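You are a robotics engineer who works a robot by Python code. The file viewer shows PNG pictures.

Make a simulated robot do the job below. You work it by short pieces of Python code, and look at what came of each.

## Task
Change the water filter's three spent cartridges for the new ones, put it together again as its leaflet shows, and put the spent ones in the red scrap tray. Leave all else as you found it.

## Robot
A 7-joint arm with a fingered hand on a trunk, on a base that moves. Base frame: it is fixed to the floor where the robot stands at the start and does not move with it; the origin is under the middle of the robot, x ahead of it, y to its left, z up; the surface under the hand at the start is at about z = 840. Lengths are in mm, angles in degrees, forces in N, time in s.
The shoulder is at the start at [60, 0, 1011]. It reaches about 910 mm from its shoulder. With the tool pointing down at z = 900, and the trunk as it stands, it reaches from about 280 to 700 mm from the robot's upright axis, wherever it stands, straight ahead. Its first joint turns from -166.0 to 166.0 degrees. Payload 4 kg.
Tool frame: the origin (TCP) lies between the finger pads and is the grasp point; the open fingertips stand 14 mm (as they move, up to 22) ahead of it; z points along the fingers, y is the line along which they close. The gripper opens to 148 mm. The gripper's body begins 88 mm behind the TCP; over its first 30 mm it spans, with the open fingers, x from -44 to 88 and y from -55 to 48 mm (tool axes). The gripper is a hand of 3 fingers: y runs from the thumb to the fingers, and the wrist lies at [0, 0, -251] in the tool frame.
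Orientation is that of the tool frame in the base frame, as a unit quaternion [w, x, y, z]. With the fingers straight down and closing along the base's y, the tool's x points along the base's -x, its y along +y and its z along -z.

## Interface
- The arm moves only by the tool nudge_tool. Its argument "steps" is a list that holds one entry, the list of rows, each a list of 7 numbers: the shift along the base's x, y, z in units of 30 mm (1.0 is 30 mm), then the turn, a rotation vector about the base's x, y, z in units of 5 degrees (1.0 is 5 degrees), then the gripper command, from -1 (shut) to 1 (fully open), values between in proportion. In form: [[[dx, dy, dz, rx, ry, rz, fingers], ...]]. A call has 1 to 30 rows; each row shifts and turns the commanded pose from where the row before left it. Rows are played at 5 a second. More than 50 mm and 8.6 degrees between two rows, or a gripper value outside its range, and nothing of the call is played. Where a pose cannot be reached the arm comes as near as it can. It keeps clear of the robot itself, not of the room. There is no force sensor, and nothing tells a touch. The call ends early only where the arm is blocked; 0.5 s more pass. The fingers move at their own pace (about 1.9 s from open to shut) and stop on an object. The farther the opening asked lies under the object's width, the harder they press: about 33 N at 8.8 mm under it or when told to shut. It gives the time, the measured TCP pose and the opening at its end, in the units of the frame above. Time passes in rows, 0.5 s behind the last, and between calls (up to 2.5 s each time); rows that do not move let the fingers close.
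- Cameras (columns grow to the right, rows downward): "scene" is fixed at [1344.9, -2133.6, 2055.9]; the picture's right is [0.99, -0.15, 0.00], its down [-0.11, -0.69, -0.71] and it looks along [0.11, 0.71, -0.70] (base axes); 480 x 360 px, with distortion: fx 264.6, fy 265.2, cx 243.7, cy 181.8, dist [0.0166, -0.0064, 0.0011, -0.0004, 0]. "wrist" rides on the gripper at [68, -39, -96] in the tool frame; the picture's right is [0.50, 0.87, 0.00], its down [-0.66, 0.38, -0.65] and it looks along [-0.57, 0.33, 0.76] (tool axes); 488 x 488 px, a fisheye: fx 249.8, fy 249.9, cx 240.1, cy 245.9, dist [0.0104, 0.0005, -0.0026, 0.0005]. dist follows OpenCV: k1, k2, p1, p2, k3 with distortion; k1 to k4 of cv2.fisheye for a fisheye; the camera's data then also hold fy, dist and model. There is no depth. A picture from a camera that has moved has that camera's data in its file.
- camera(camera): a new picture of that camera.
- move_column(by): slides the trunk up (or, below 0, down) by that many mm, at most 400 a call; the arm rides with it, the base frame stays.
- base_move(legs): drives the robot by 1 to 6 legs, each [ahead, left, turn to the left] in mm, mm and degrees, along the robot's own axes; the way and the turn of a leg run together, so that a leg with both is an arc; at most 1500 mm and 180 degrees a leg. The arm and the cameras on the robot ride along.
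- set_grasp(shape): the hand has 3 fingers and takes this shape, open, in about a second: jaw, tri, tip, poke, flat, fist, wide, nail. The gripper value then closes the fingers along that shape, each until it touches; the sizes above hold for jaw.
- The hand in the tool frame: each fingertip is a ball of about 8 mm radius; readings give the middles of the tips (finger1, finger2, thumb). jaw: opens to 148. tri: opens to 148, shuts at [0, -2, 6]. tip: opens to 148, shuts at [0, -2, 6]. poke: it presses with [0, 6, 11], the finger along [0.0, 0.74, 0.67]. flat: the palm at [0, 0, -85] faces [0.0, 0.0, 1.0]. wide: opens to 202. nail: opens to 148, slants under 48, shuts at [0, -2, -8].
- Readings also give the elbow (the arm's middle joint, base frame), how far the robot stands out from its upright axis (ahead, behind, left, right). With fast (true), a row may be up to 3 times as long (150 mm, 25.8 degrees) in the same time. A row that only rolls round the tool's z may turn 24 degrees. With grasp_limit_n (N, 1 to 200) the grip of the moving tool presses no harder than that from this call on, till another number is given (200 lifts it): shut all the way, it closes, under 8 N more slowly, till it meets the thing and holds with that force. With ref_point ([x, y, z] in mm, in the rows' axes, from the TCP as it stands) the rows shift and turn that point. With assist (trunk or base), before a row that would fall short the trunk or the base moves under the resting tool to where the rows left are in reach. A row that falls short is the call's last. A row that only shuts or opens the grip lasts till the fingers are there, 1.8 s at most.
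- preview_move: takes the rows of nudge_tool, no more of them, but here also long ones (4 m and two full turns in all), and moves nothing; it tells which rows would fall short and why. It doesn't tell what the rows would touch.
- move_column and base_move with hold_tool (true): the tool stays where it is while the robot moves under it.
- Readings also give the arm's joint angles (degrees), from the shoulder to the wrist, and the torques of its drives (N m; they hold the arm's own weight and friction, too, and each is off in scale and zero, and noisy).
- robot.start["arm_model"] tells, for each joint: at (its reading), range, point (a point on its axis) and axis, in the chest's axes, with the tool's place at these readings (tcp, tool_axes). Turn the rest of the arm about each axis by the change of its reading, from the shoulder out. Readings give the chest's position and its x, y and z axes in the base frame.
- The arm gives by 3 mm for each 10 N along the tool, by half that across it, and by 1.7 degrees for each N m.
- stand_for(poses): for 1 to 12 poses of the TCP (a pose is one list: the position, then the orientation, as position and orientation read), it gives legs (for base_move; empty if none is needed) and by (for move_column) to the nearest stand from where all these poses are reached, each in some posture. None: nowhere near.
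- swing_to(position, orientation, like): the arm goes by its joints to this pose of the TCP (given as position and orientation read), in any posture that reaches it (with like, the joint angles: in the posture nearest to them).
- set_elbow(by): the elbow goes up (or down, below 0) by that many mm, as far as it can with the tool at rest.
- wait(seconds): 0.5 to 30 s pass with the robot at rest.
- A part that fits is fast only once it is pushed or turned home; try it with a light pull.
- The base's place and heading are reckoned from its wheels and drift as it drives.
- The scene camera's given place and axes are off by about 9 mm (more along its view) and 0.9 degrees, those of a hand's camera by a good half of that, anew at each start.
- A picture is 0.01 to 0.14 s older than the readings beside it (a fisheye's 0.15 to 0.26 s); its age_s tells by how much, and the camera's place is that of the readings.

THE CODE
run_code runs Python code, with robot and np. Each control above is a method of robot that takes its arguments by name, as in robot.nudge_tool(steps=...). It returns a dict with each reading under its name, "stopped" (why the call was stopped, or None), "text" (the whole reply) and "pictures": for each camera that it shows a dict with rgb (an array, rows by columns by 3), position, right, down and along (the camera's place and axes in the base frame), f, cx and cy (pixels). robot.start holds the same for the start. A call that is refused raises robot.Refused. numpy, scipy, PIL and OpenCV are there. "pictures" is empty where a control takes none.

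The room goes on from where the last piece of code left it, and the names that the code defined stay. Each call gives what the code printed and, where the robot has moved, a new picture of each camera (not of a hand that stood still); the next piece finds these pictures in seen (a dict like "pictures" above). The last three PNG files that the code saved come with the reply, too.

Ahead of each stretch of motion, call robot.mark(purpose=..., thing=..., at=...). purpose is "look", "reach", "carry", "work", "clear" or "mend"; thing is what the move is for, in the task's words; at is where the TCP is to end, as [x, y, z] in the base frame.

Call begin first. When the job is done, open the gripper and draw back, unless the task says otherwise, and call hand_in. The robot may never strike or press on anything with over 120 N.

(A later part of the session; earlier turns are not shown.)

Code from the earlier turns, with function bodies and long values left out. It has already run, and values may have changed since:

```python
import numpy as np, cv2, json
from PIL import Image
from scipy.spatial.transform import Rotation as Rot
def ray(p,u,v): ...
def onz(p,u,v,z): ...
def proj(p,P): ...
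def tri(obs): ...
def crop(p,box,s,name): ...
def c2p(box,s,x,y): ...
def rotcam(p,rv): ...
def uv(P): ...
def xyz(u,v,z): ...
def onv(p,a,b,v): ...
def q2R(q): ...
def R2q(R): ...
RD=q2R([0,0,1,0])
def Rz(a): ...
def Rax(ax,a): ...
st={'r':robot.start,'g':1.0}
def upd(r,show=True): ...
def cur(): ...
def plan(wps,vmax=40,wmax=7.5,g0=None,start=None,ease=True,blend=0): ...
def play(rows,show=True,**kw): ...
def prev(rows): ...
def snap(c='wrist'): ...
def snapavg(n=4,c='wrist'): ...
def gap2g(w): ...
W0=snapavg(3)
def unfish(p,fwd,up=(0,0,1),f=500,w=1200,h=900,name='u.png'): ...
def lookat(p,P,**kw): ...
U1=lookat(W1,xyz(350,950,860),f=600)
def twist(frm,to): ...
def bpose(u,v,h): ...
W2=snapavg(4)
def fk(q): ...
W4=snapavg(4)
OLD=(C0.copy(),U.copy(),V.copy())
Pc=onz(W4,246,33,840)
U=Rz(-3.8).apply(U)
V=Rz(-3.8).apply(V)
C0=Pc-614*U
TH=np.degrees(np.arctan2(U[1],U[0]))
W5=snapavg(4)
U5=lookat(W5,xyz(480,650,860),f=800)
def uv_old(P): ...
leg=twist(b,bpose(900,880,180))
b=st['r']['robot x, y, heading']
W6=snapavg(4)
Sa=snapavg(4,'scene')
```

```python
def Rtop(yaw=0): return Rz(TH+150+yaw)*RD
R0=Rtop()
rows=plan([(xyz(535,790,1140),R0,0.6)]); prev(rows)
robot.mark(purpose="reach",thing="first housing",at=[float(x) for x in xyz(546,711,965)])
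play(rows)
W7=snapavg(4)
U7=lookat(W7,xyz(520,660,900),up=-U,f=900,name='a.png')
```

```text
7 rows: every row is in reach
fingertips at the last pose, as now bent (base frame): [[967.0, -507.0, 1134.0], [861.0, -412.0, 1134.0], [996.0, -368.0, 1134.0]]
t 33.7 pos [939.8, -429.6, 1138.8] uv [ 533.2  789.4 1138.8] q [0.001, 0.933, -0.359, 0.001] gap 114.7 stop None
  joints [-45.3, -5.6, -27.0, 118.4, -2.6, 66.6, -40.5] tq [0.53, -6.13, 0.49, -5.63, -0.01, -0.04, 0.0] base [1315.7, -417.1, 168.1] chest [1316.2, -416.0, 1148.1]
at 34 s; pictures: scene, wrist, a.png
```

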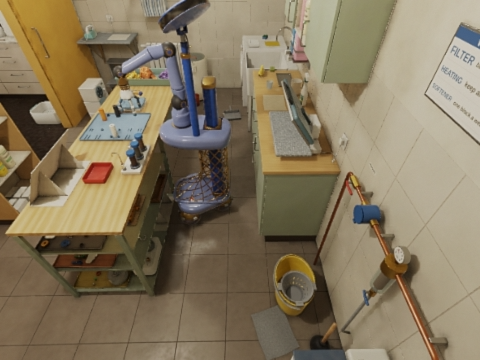

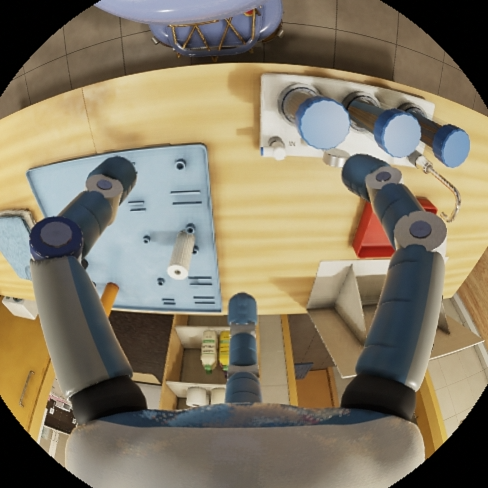

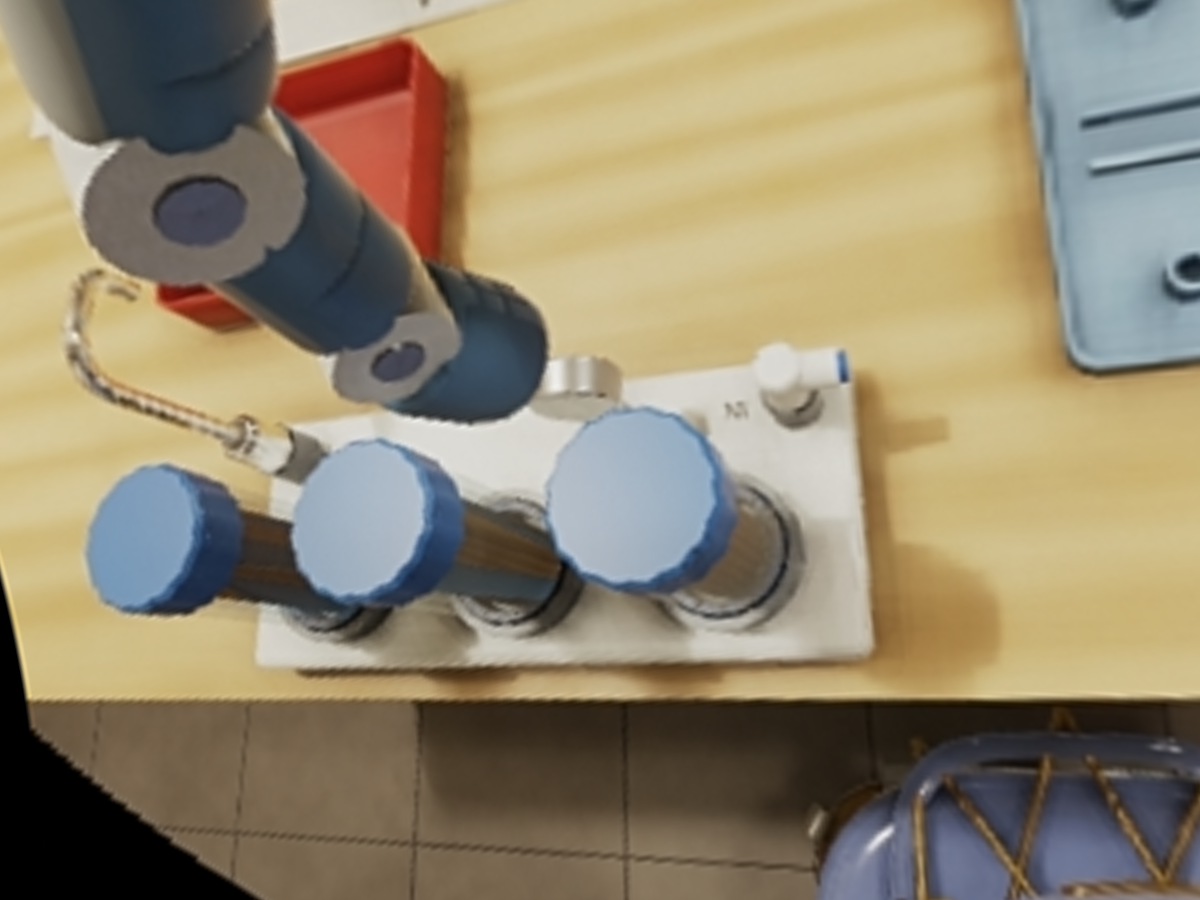

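```python
from PIL import ImageDraw
def xyzs(u,v,z):
    u=np.asarray(u,float);v=np.asarray(v,float); P=C0+u[...,None]*U+v[...,None]*V; P[...,2]=z; return P
def ortho(p,z,uc,vc,hu=50,hv=50,s=6,grid=10,circles=(),gain=1):
    # picture: right = +v, down = +u
    us=uc+(np.arange(int(2*hu*s))+.5)/s-hu; vs=vc+(np.arange(int(2*hv*s))+.5)/s-hv
    VV,UU=np.meshgrid(vs,us); m=proj(p,xyzs(UU,VV,z).reshape(-1,3)).reshape(*UU.shape,2).astype(np.float32)
    im=Image.fromarray(np.clip(gain*cv2.remap(p['rgb'].astype(np.float32),m[...,0],m[...,1],cv2.INTER_CUBIC),0,255).astype(np.uint8)); d=ImageDraw.Draw(im)
    if grid:
        for u in np.arange(np.ceil((uc-hu)/grid)*grid,uc+hu,grid):
            y=(u-uc+hu)*s; d.line([(0,y),(10,y)],fill='red'); d.text((12,y-5),'%d'%u,fill='red')
        for v in np.arange(np.ceil((vc-hv)/grid)*grid,vc+hv,grid):
            x=(v-vc+hv)*s; d.line([(x,0),(x,10)],fill='red'); d.text((x-8,12),'%d'%v,fill='red')
    for (u,v,r) in circles:
        x=(v-vc+hv)*s;y=(u-uc+hu)*s
        for a in np.arange(0,360,6): d.point((x+r*s*np.cos(np.radians(a)),y+r*s*np.sin(np.radians(a))),fill='lime'); d.point((x+1+r*s*np.cos(np.radians(a)),y+r*s*np.sin(np.radians(a))),fill='red')
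        d.line([(x-4,y),(x+4,y)],fill='lime');d.line([(x,y-4),(x,y+4)],fill='lime')
    return im
def sheet(ims,name,cols=None):
    cols=cols or len(ims); w=max(i.width for i in ims);h=max(i.height for i in ims)
    o=Image.new('RGB',(w*cols,h*int(np.ceil(len(ims)/cols))))
    for k,i in enumerate(ims): o.paste(i,((k%cols)*w,(k//cols)*h))
    o.save(name)
for a,b_ in [((774,397),(633,496)),((545,440),(360,522)),((302,484),(143,539))]:
    X,e=tri([(U5,*a),(U7,*b_)]); print(uv(X),e)
sheet([ortho(W5,980,546,613,50,150,4.5),ortho(W7,980,546,613,50,150,4.5)],'a.png',1)
print(st['r']['fingertips'])
print('edge',uv(onz(U7,300,700,840)),uv(onz(U7,1000,700,840)))
```

```text
[558.1 705.2 995. ] [2.68, 2.68]
[560.5 612.7 997.2] [2.71, 2.71]
[561.8 523.1 999.7] [2.38, 2.38]
[[57.0, 32.4, 5.0], [-58.9, 33.1, 6.1], [-0.2, -66.7, 5.9]]
edge [622.2 470.1 840. ] [619.6 804.1 840. ]
at 34 s; pictures: a.png
```

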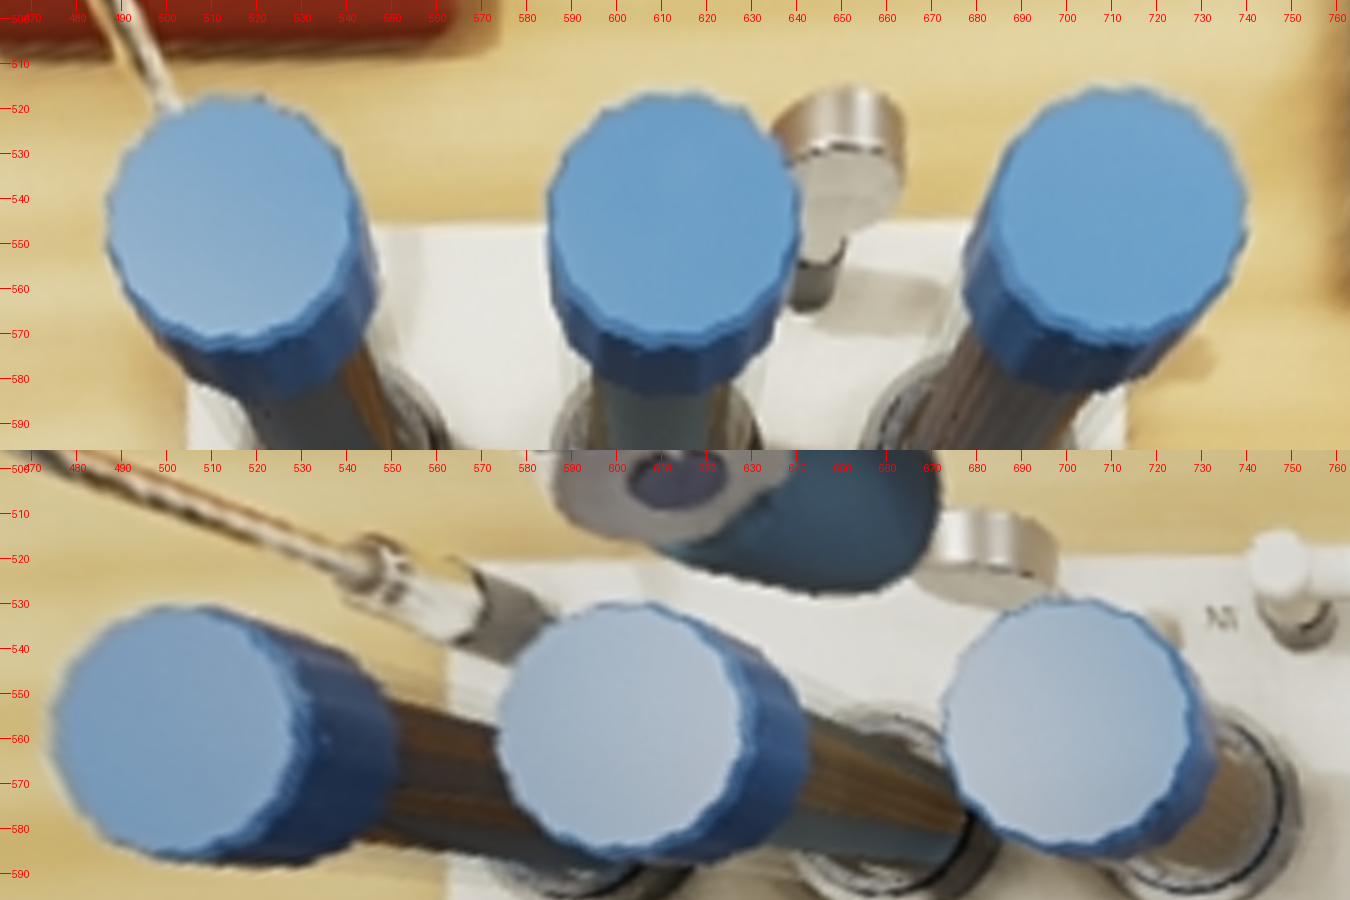

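```python
P=onz(U7,633,496,997); print(uv(P))
play(plan([(P+[0,0,45],R0,gap2g(82))]))
W8=snapavg(4)
sheet([ortho(W7,997,560,660,45,95,6),ortho(W8,997,560,660,45,95,6)],'a.png',1)
U8=lookat(W8,xyz(540,690,920),up=-U,f=1100,name='b.png')
print(st['r']['fingertips'])
```

```text
[560.9 707.5 997. ]
t 35.2 pos [952.8, -515.5, 1042.7] uv [ 563.5  708.  1042.7] q [0.0, 0.935, -0.355, 0.0] gap 85.4 stop None
  joints [-50.7, 4.2, -19.1, 127.8, 1.8, 48.2, -30.0] tq [0.39, -7.42, -0.11, -5.34, -0.09, 0.12, 0.06] base [1315.7, -417.1, 168.1] chest [1316.3, -416.1, 1148.1]
[[41.3, 24.5, 6.2], [-41.8, 25.2, 6.1], [-0.8, -52.2, 6.4]]
at 35 s; pictures: scene, wrist, a.png, b.png
```

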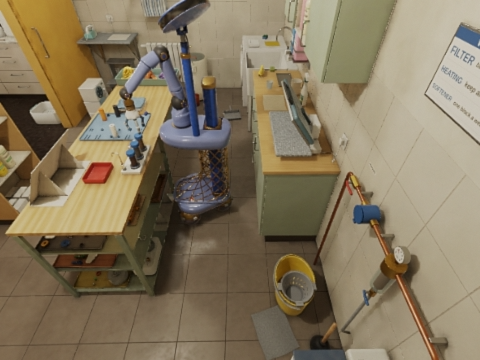

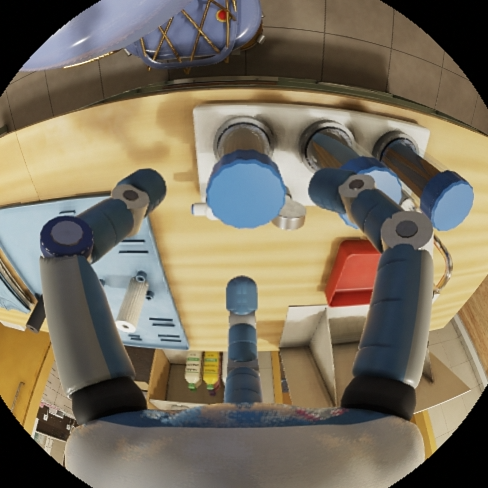

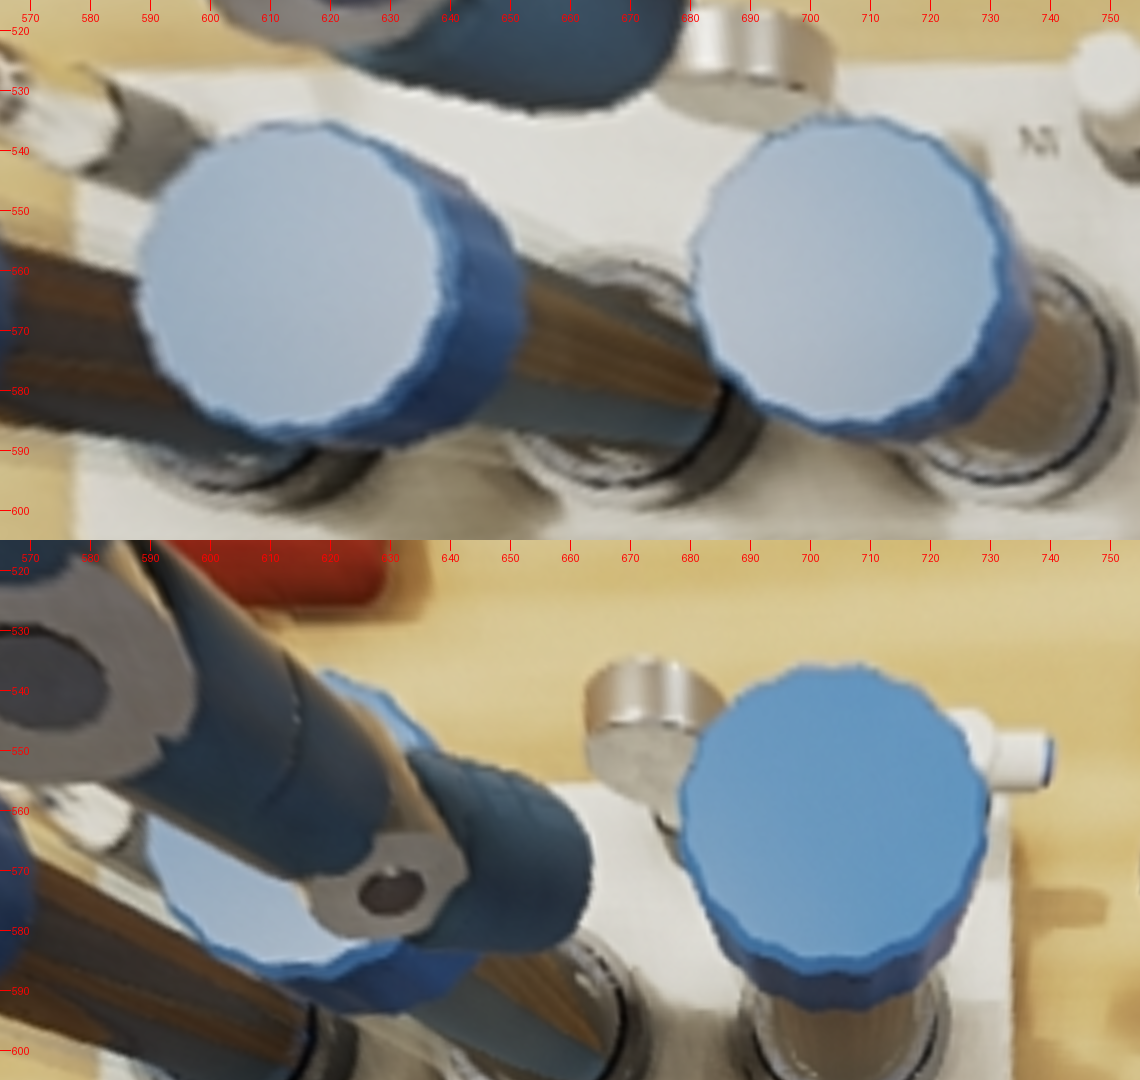

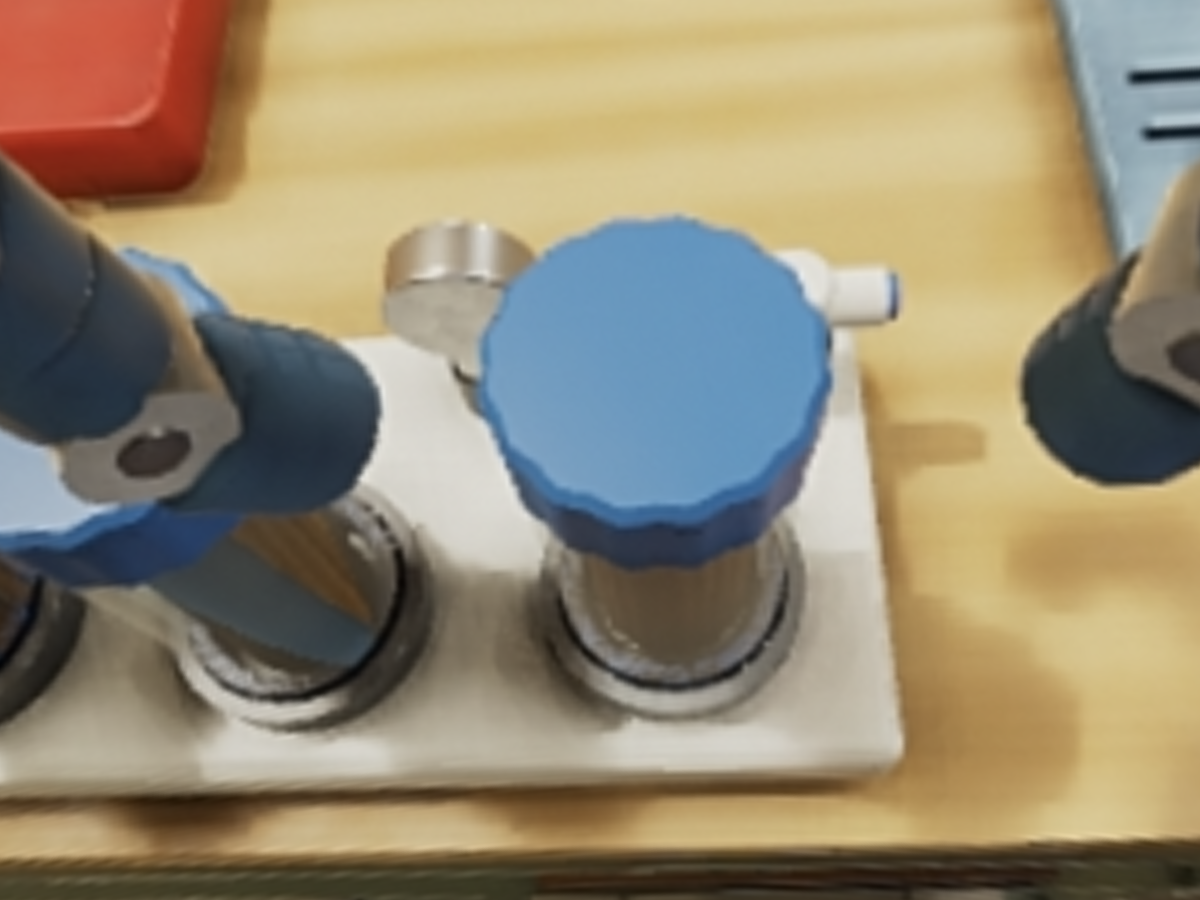

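```python
LOG=[]
def tips_circle(r=None):
    r=r or st['r']; T=np.array(r['fingertips'],float)
    A=2*(T[1:,:2]-T[0,:2]); b=(T[1:,:2]**2).sum(1)-(T[0,:2]**2).sum(); c=np.linalg.solve(A,b)
    return np.array([c[0],c[1],T[:,2].mean()]),float(np.linalg.norm(T[0,:2]-c))
def held(r=None):
    r=r or st['r']; c,R=tips_circle(r); P=np.array(r['position'])+q2R(r['orientation']).apply(c)
    print('  tips',r['fingertips'],'centre(tool)',c,'R',round(R,2),'centre uv',uv(P)); return P
st['cmd']=(cur()[0]-0.8*U+[0,0,0.5],R0)
def go(wps,show=True,vmax=40,wmax=7.5,blend=0,pre=(),post=(),ease=True,**kw):
    rows=list(pre)+plan(wps,vmax=vmax,wmax=wmax,start=st['cmd'],blend=blend,ease=ease)+list(post)
    return run(rows,show,**kw)
def run(rows,show=True,**kw):
    p,R=st['cmd']
    r=play(rows,False,**kw)
    for w in rows: p=p+30*np.array(w[:3]); R=Rot.from_rotvec(np.radians(5*np.array(w[3:6])))*R
    st['cmd']=(p,R); LOG.append((r,p,R))
    if show: report()
    return r
def report():
    r=st['r']; p,R=st['cmd']; m,Rm=cur(); e=m-p; er=np.degrees((Rm*R.inv()).as_rotvec())
    print('t',r['time'],'uv',uv(m),'err uvz',np.array([e@U,e@V,e[2]]),'rot err',np.round([er@U,er@V,er[2]],2).tolist(),'gap',r['finger_gap'],'stop',r['stopped'])
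    print('  q',r['joint angles'],'tq',r['joint torques'])
def grip(g,n=1,**kw): return run([[0,0,0,0,0,0,g]]*n,**kw)
def tcp_for(P,R,off=(0,-2,0)): return np.array(P,float)-R.apply(off)
go([(tcp_for(xyz(560,704.5,988),R0),R0,gap2g(74))],vmax=20)
W9=snapavg(3)
grip(-1,2,grasp_limit_n=20); held()
W10=snapavg(3)
```

```text
t 36.5 uv [559.1 704.9 988.7] err uvz [0.1 2.1 0.7] rot err [0.11, -0.02, 0.1] gap 74.2 stop None
  q [-48.9, 12.0, -17.9, 130.2, 5.8, 38.6, -33.4] tq [0.16, -10.1, -0.1, -4.04, -0.02, -0.03, 0.02]
t 38.6 uv [559.4 702.8 986.9] err uvz [ 0.4  0.  -1.1] rot err [0.11, -0.02, 0.1] gap 53.3 stop None
  q [-48.9, 12.2, -17.8, 130.2, 5.8, 38.5, -33.4] tq [0.2, -10.13, -0.29, -4.8, -0.09, 0.09, 0.02]
  tips [[26.3, 15.0, 5.4], [-30.0, 18.0, 5.2], [-0.6, -33.8, 4.5]] centre(tool) [-2.8 -0.8  5. ] R 33.08 centre uv [557.4 704.9 981.9]
at 39 s; pictures: scene, wrist
```

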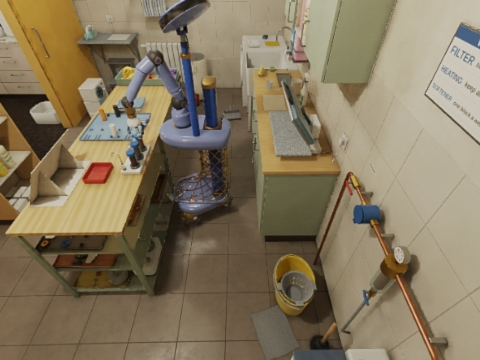

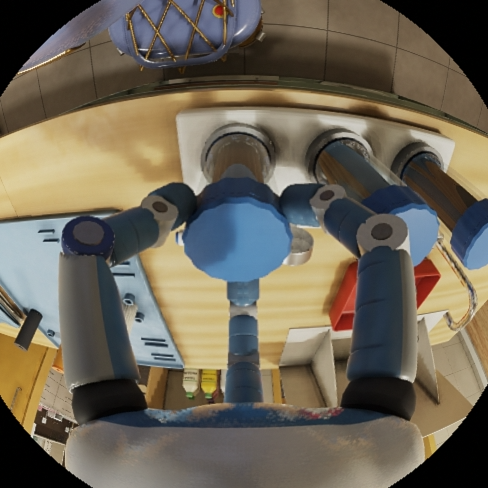

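```python
def shift(pa,pb,z,uc,vc,hu=25,hv=25,s=6,usepose=True):
    if not usepose:
        pb=dict(pb); 
        for k in ('position','right','down','along'): pb[k]=pa[k]
    a=np.array(ortho(pa,z,uc,vc,hu,hv,s,0).convert('L'),np.float32); b=np.array(ortho(pb,z,uc,vc,hu,hv,s,0).convert('L'),np.float32)
    M=np.eye(2,3,dtype=np.float32)
    try: cc,M=cv2.findTransformECC(a,b,M,cv2.MOTION_TRANSLATION,(3,100,1e-6),None,5)
    except cv2.error: return None
    return np.round([M[1,2]/s,M[0,2]/s,cc],2).tolist()
print('base corner',shift(W9,W10,862,590,760,20,20,usepose=False),shift(W9,W10,862,590,760,20,20))
print('cap3',shift(W9,W10,994,560,545,20,20,usepose=False))
print('mat',shift(W9,W10,845,300,880,50,50,3,usepose=False))
for r,p,R in LOG:
    f=fk(r['joint angles'])[0]; ax=np.array(r['chest axes']); print(uv(np.array(r['chest position'])+f@ax),uv(r['position']),r['chest position'],r['robot x, y, heading'])
print(uv(W9['position']),uv(W10['position']))
sheet([ortho(W9,872,560,690,60,90,5),ortho(W10,872,560,690,60,90,5)],'a.png',1)
```

```text
base corner [0.27, 0.82, 0.96] [-0.4, 0.81, 0.95]
cap3 [-1.04, -1.46, 0.97]
mat [-2.19, 1.14, 0.57]
[558.1 703.6 989.1] [559.1 704.9 988.7] [1316.1, -416.2, 1148.1] [1315.7, -417.1, 168.1]
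[558.4 703.2 987.9] [559.4 702.8 986.9] [1316.0, -416.3, 1148.1] [1315.7, -417.1, 168.1]
[ 636.   703.1 1084.2] [ 635.3  703.6 1082.4]
at 39 s; pictures: a.png
```

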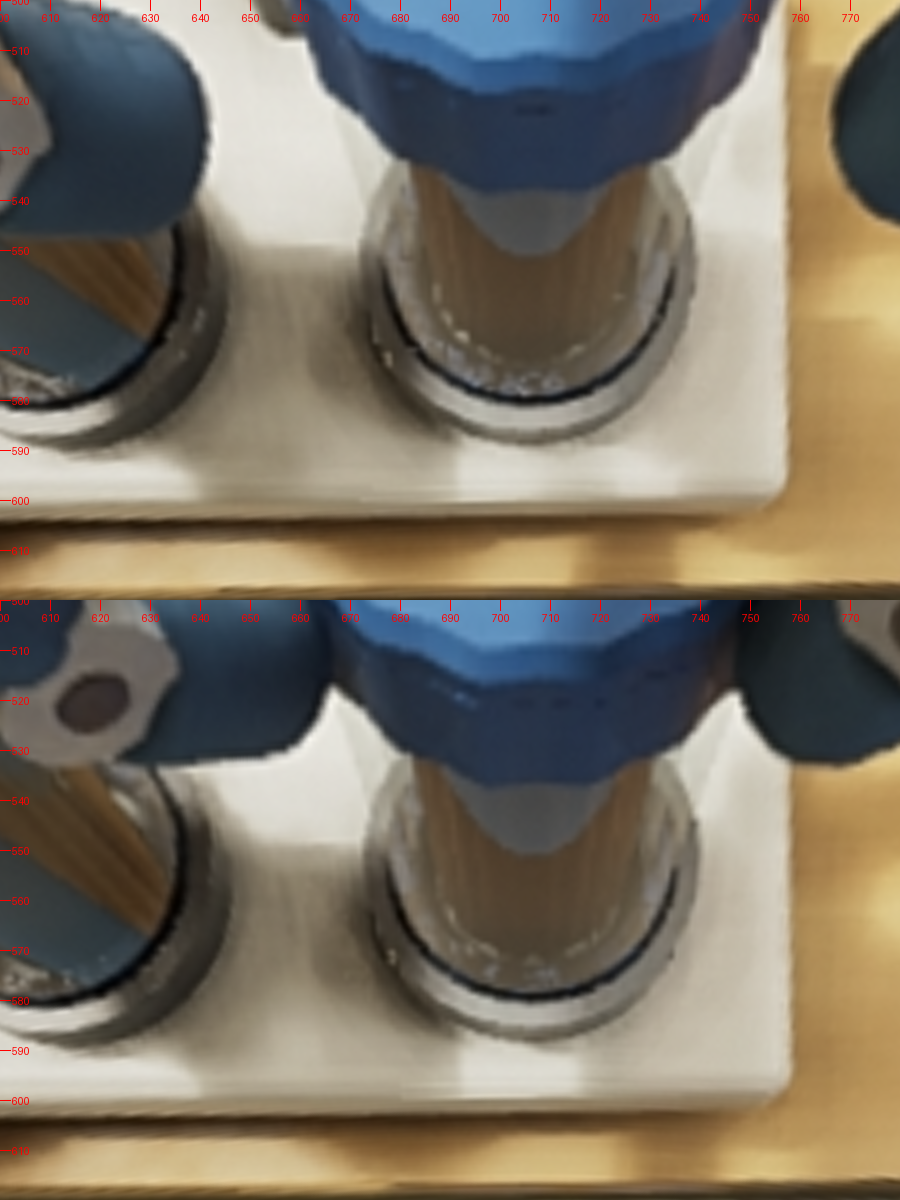

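```python
def fkw(r=None):
    r=r or st['r']; f,R=fk(r['joint angles']); h=Rz(r['robot x, y, heading'][2])
    return np.array(r['chest position'])+h.apply(f), h*R
robot.mark(purpose="work",thing="first housing",at=[float(x) for x in st['cmd'][0]+[0,0,5]])
go([(st['cmd'][0]+[0,0,5],None)],vmax=2.5); held(); print(uv(fkw()[0]))
W11=snapavg(3)
sheet([Image.fromarray(w['rgb'].astype(np.uint8)).crop((160,90,340,290)).resize((720,800),Image.BICUBIC) for w in (W10,W11)],'a.png')
```

```text
t 39.5 uv [558.9 703.7 988.2] err uvz [-0.1  1.  -4.8] rot err [0.11, -0.02, 0.1] gap 53.1 stop None
  q [-48.9, 11.9, -17.8, 130.1, 5.6, 38.8, -33.3] tq [0.21, -15.38, -0.41, -8.14, -0.07, -0.03, 0.02]
  tips [[26.3, 15.0, 5.4], [-30.0, 18.0, 5.2], [-0.6, -33.8, 4.5]] centre(tool) [-2.8 -0.8  5. ] R 33.08 centre uv [556.9 705.8 983.2]
[558.2 701.7 988.7]
at 40 s; pictures: scene, wrist, a.png
```

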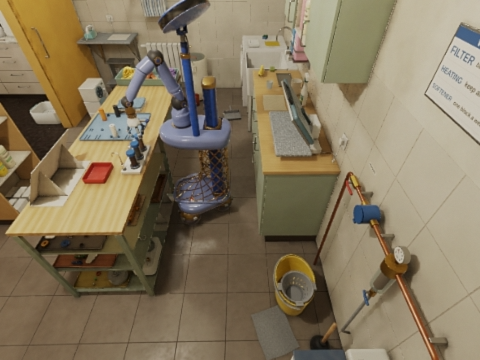

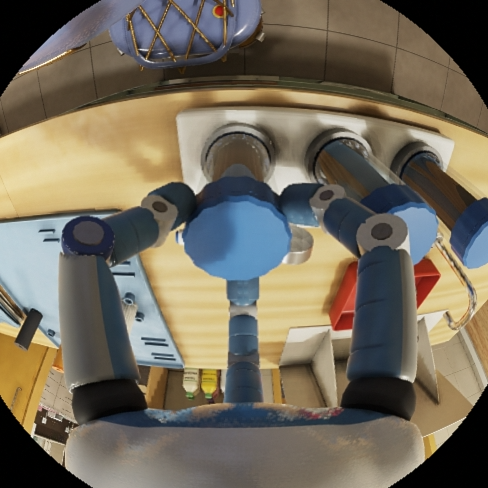

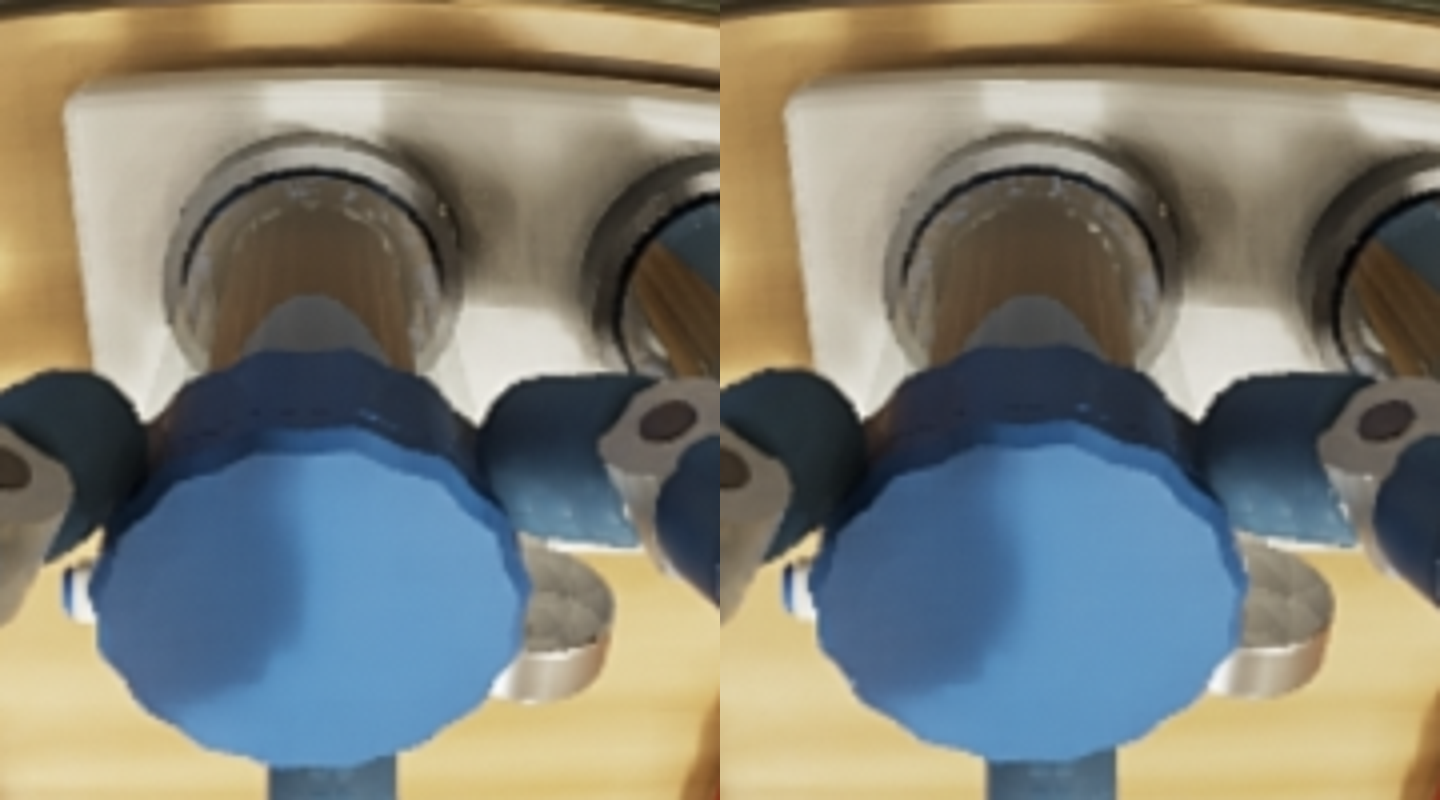

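```python
def turn_rows(off,ang,dz=0,step=7.5,g=-1,start=None):
    p,R=start or st['cmd']; c=p+R.apply(off); n=max(1,int(np.ceil(abs(ang)/step))); rows=[]; pp=p
    for i in range(1,n+1):
        Ri=Rz(ang*i/n)*R; pi=c+[0,0,dz*i/n]-Ri.apply(off)
        rows.append([*map(float,(pi-pp)/30),0,0,ang/n/5,g]); pp=pi
    return rows
off1=np.array([-2.3,-1,0])
run(turn_rows(off1,20,dz=-4,step=4),grasp_limit_n=30); held(); print(uv(fkw()[0]))
W12=snapavg(3)
sheet([ortho(W11,862,545,660,75,130,4),ortho(W12,862,545,660,75,130,4)],'a.png',1)
```

```text
t 41.0 uv [559.3 702.5 986.9] err uvz [-0.3 -0.9 -2.1] rot err [0.23, 0.0, -0.22] gap 52.1 stop None
  q [-45.7, 11.7, -14.3, 130.4, 4.4, 38.4, -51.7] tq [0.49, -11.2, -0.09, -6.05, -0.14, 0.03, -0.22]
  tips [[24.0, 15.5, 5.1], [-30.7, 17.6, 4.1], [-0.6, -33.8, 4.5]] centre(tool) [-4.  -1.3  4.6] R 32.68 centre uv [555.6 704.5 982.3]
[559.3 702.4 987.7]
at 41 s; pictures: scene, wrist, a.png
```

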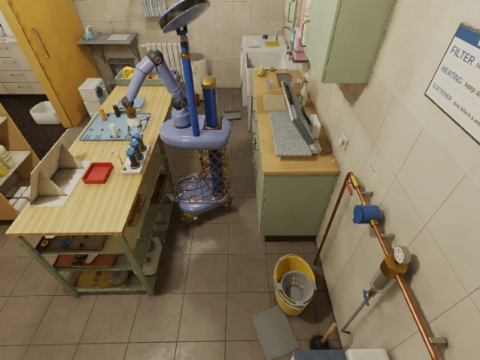

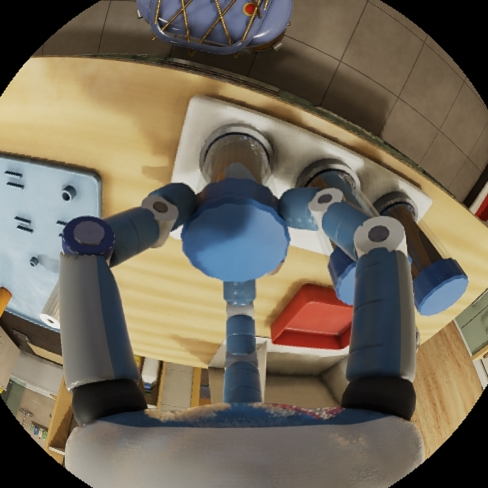

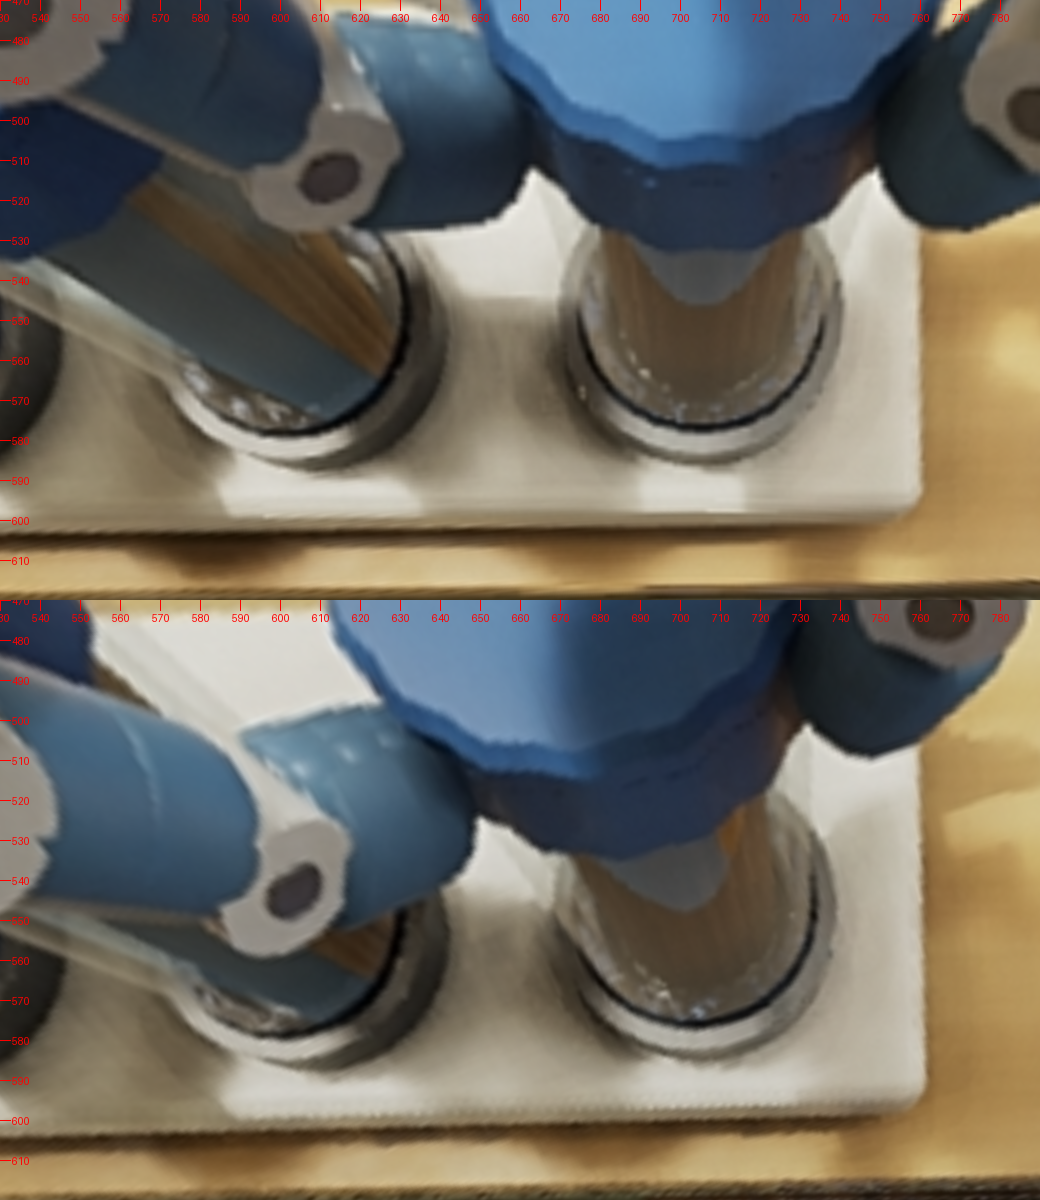

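```python
def raw(ws,box=(160,90,340,290),s=3,name='a.png',cols=None):
    sheet([Image.fromarray(np.clip(w['rgb'],0,255).astype(np.uint8)).crop(box).resize((int((box[2]-box[0])*s),int((box[3]-box[1])*s)),Image.BICUBIC) for w in ws],name,cols)
off1=np.array([-3,-1,0])
run(turn_rows(off1,40,dz=1,step=8)); held(); print(uv(fkw()[0]))
W13=snapavg(3)
raw([W11,W12,W13])
```

```text
t 42.4 uv [557.7 705.6 988.1] err uvz [-2.2  0.1 -1.9] rot err [0.24, 0.34, 0.09] gap 52.0 stop None
  q [-42.5, 11.2, -10.9, 130.8, 2.8, 38.0, -90.9] tq [-1.42, -11.51, 1.48, -4.33, 0.32, 0.68, -0.06]
  tips [[26.0, 13.3, 5.8], [-28.1, 19.5, 4.8], [-0.6, -33.8, 4.5]] centre(tool) [-3.1 -1.3  5. ] R 32.56 centre uv [554.3 705.2 983.1]
[558.7 704.6 988.3]
at 42 s; pictures: scene, wrist, a.png
```

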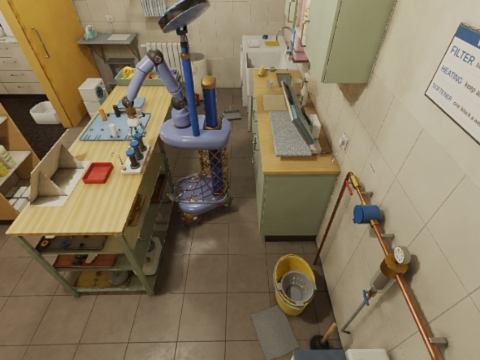

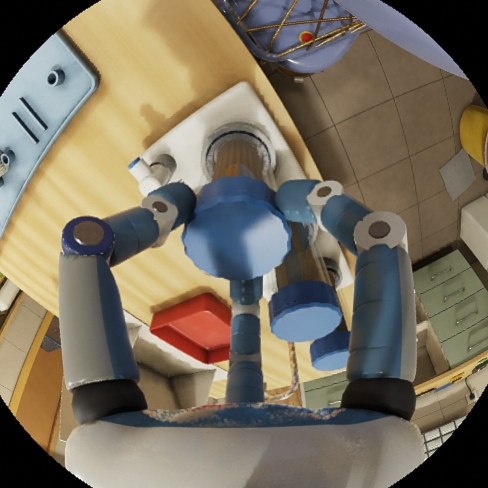

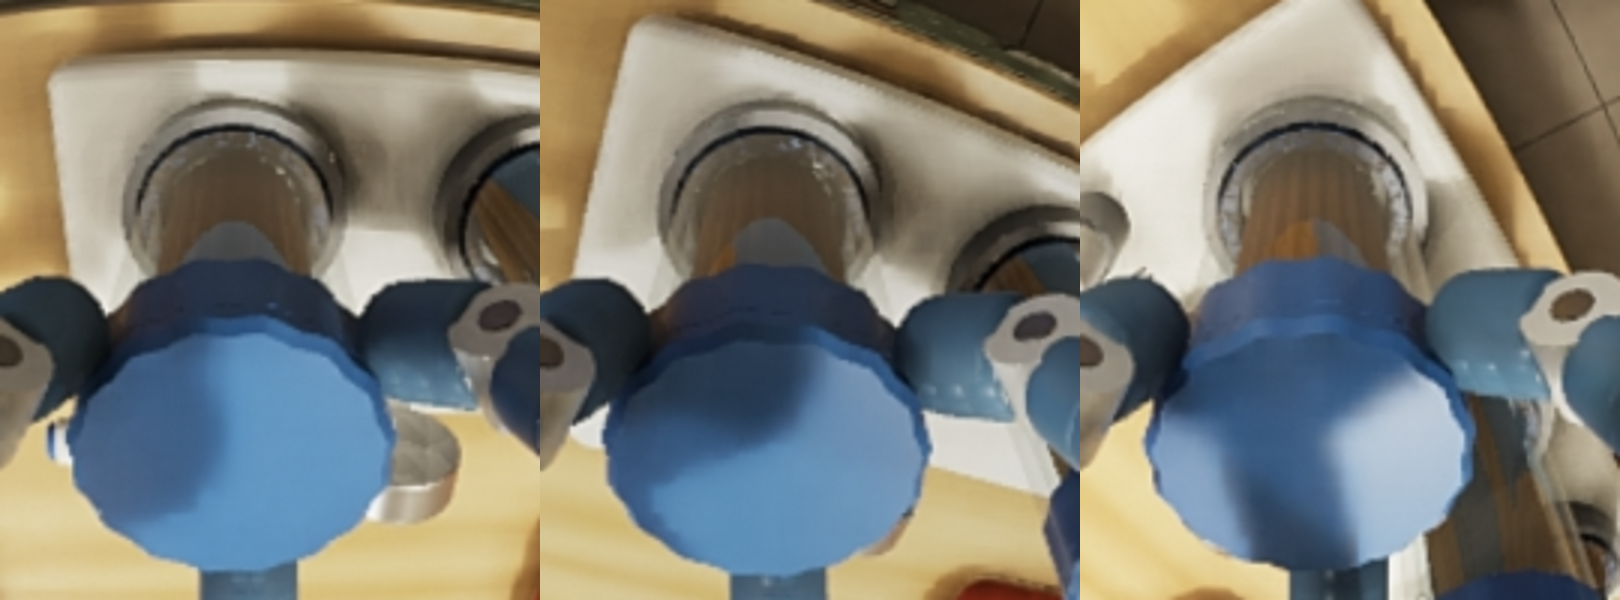

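```python
go([(st['cmd'][0]+[0,0,4]-0.8*U,None)],vmax=2); held(); print(uv(fkw()[0]))
W14=snapavg(3)
raw([W13,W14],s=4)
```

```text
t 43.3 uv [558.6 705.9 989.4] err uvz [-0.5  0.4 -4.6] rot err [0.21, 0.08, 0.2] gap 51.8 stop None
  q [-42.4, 11.1, -10.9, 130.7, 2.9, 38.3, -91.1] tq [0.31, -14.7, -0.3, -8.19, 0.02, -0.27, 0.05]
  tips [[25.9, 13.5, 5.4], [-28.7, 19.1, 5.0], [-0.6, -33.8, 4.5]] centre(tool) [-3.2 -1.3  5. ] R 32.63 centre uv [555.2 705.4 984.4]
[559.1 704.3 989. ]
at 43 s; pictures: scene, wrist, a.png
```

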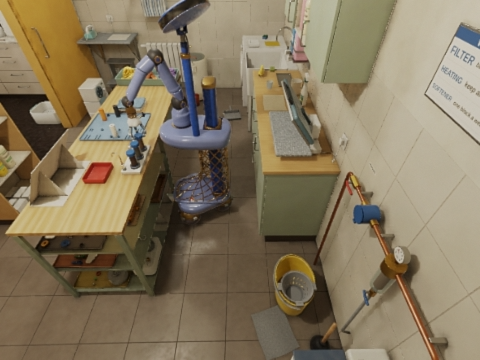

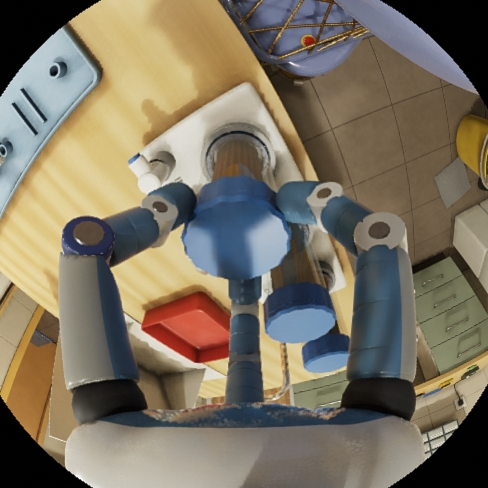

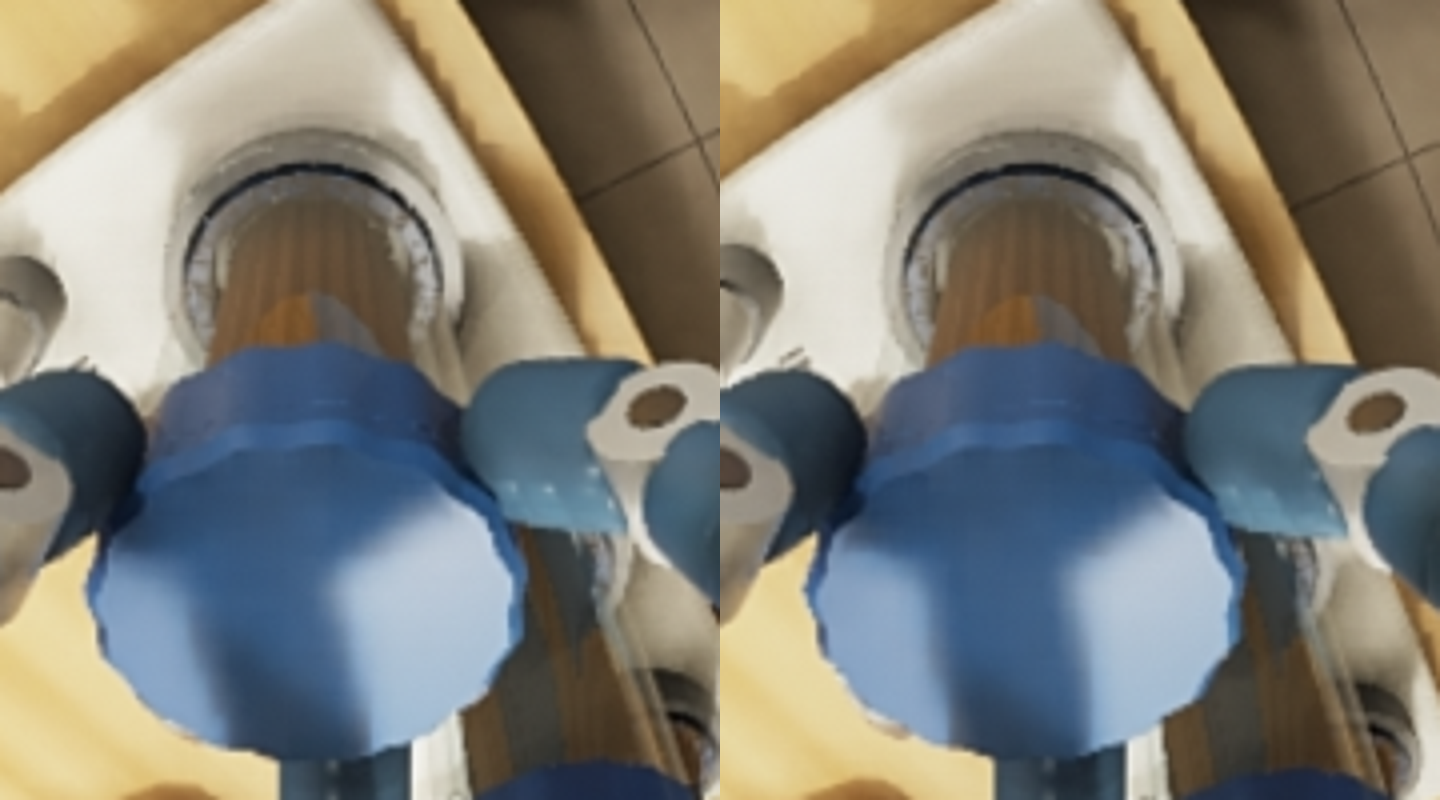

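```python
Z=lambda g=None,n=1:[[0,0,0,0,0,0,st['g'] if g is None else g]]*n
off1=np.array([-2.7,-1.2,0])
run(turn_rows(off1,40,dz=-1,step=8)+Z(-1)); held(); print(uv(fkw()[0]))
W15=snapavg(3)
raw([W14,W15],s=4)
```

```text
t 44.9 uv [557.9 708.2 989.6] err uvz [-0.3  0.9 -3.4] rot err [0.16, -0.01, 0.1] gap 51.6 stop None
  q [-35.8, 11.1, -4.4, 130.5, 1.1, 38.5, -129.9] tq [-0.68, -15.02, 0.2, -7.66, 0.07, -0.37, 0.04]
  tips [[24.7, 15.4, 4.4], [-29.8, 17.5, 5.4], [-0.6, -33.8, 4.5]] centre(tool) [-3.2 -1.3  4.8] R 32.57 centre uv [555.6 705.7 984.8]
[557.4 706.7 989. ]
at 45 s; pictures: scene, wrist, a.png
```

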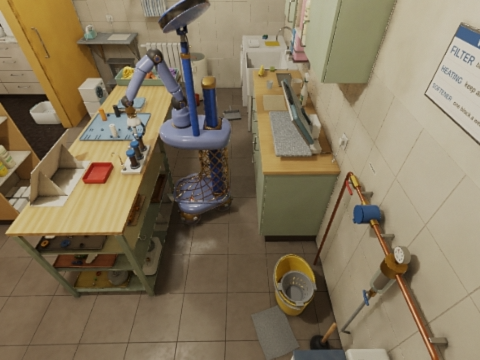

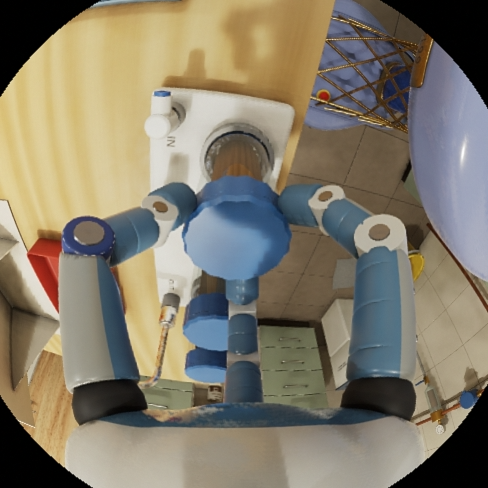

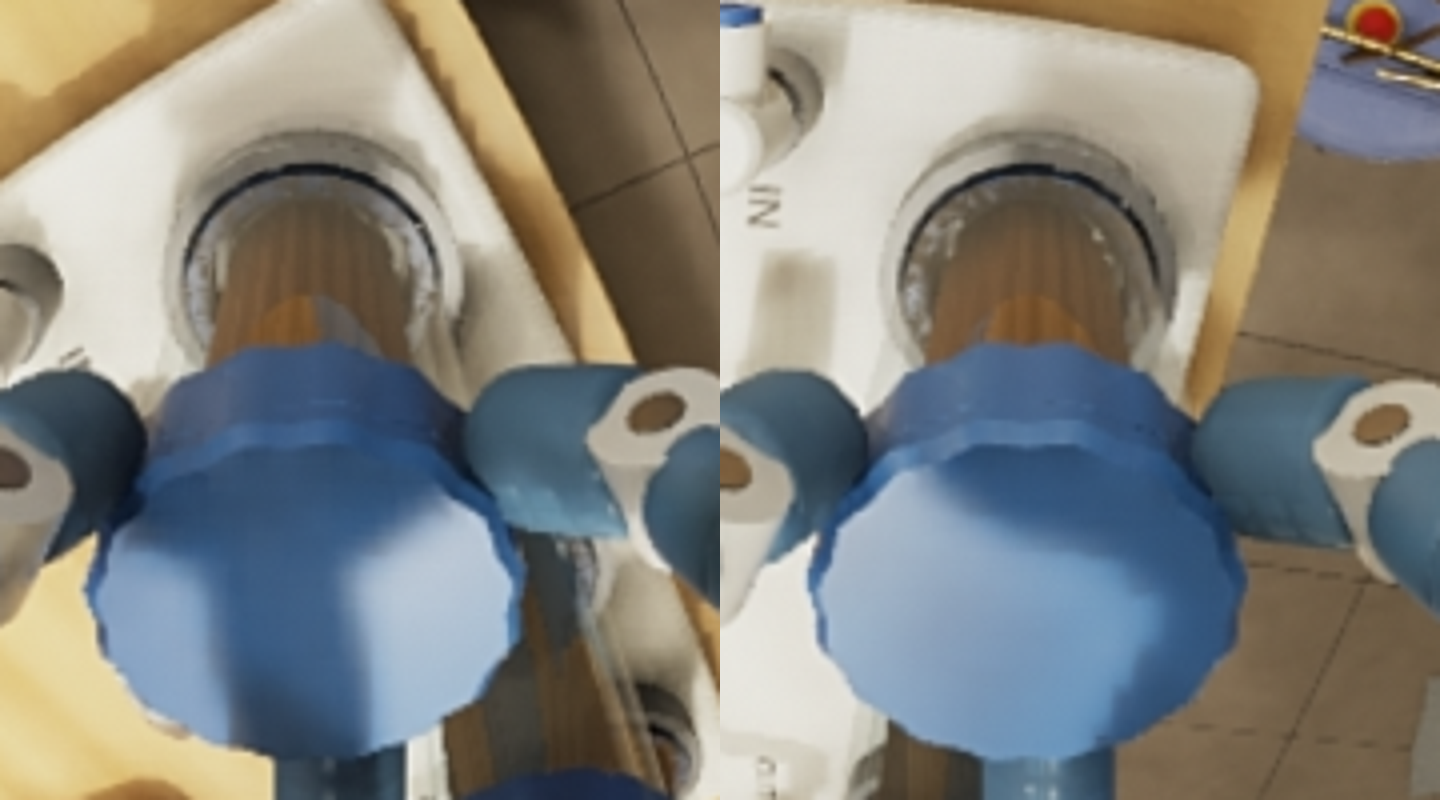

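```python
go([(st['cmd'][0]+[0,0,5],None)],vmax=2.5,post=Z(-1)); held(); print(uv(fkw()[0]))
W16=snapavg(3)
raw([W15,W16],s=4)
```

```text
t 45.8 uv [557.7 706.6 993.8] err uvz [-0.6 -0.7 -4.2] rot err [0.16, -0.01, 0.1] gap 51.4 stop None
  q [-36.0, 10.6, -4.3, 130.2, 0.9, 39.3, -129.4] tq [0.15, -14.72, -0.21, -7.65, -0.22, 0.44, 0.07]
  tips [[24.7, 15.4, 4.4], [-30.1, 16.9, 5.5], [-0.6, -33.8, 4.5]] centre(tool) [-3.2 -1.4  4.8] R 32.53 centre uv [555.3 704.1 989. ]
[557.5 704.9 993.1]
at 46 s; pictures: scene, wrist, a.png
```

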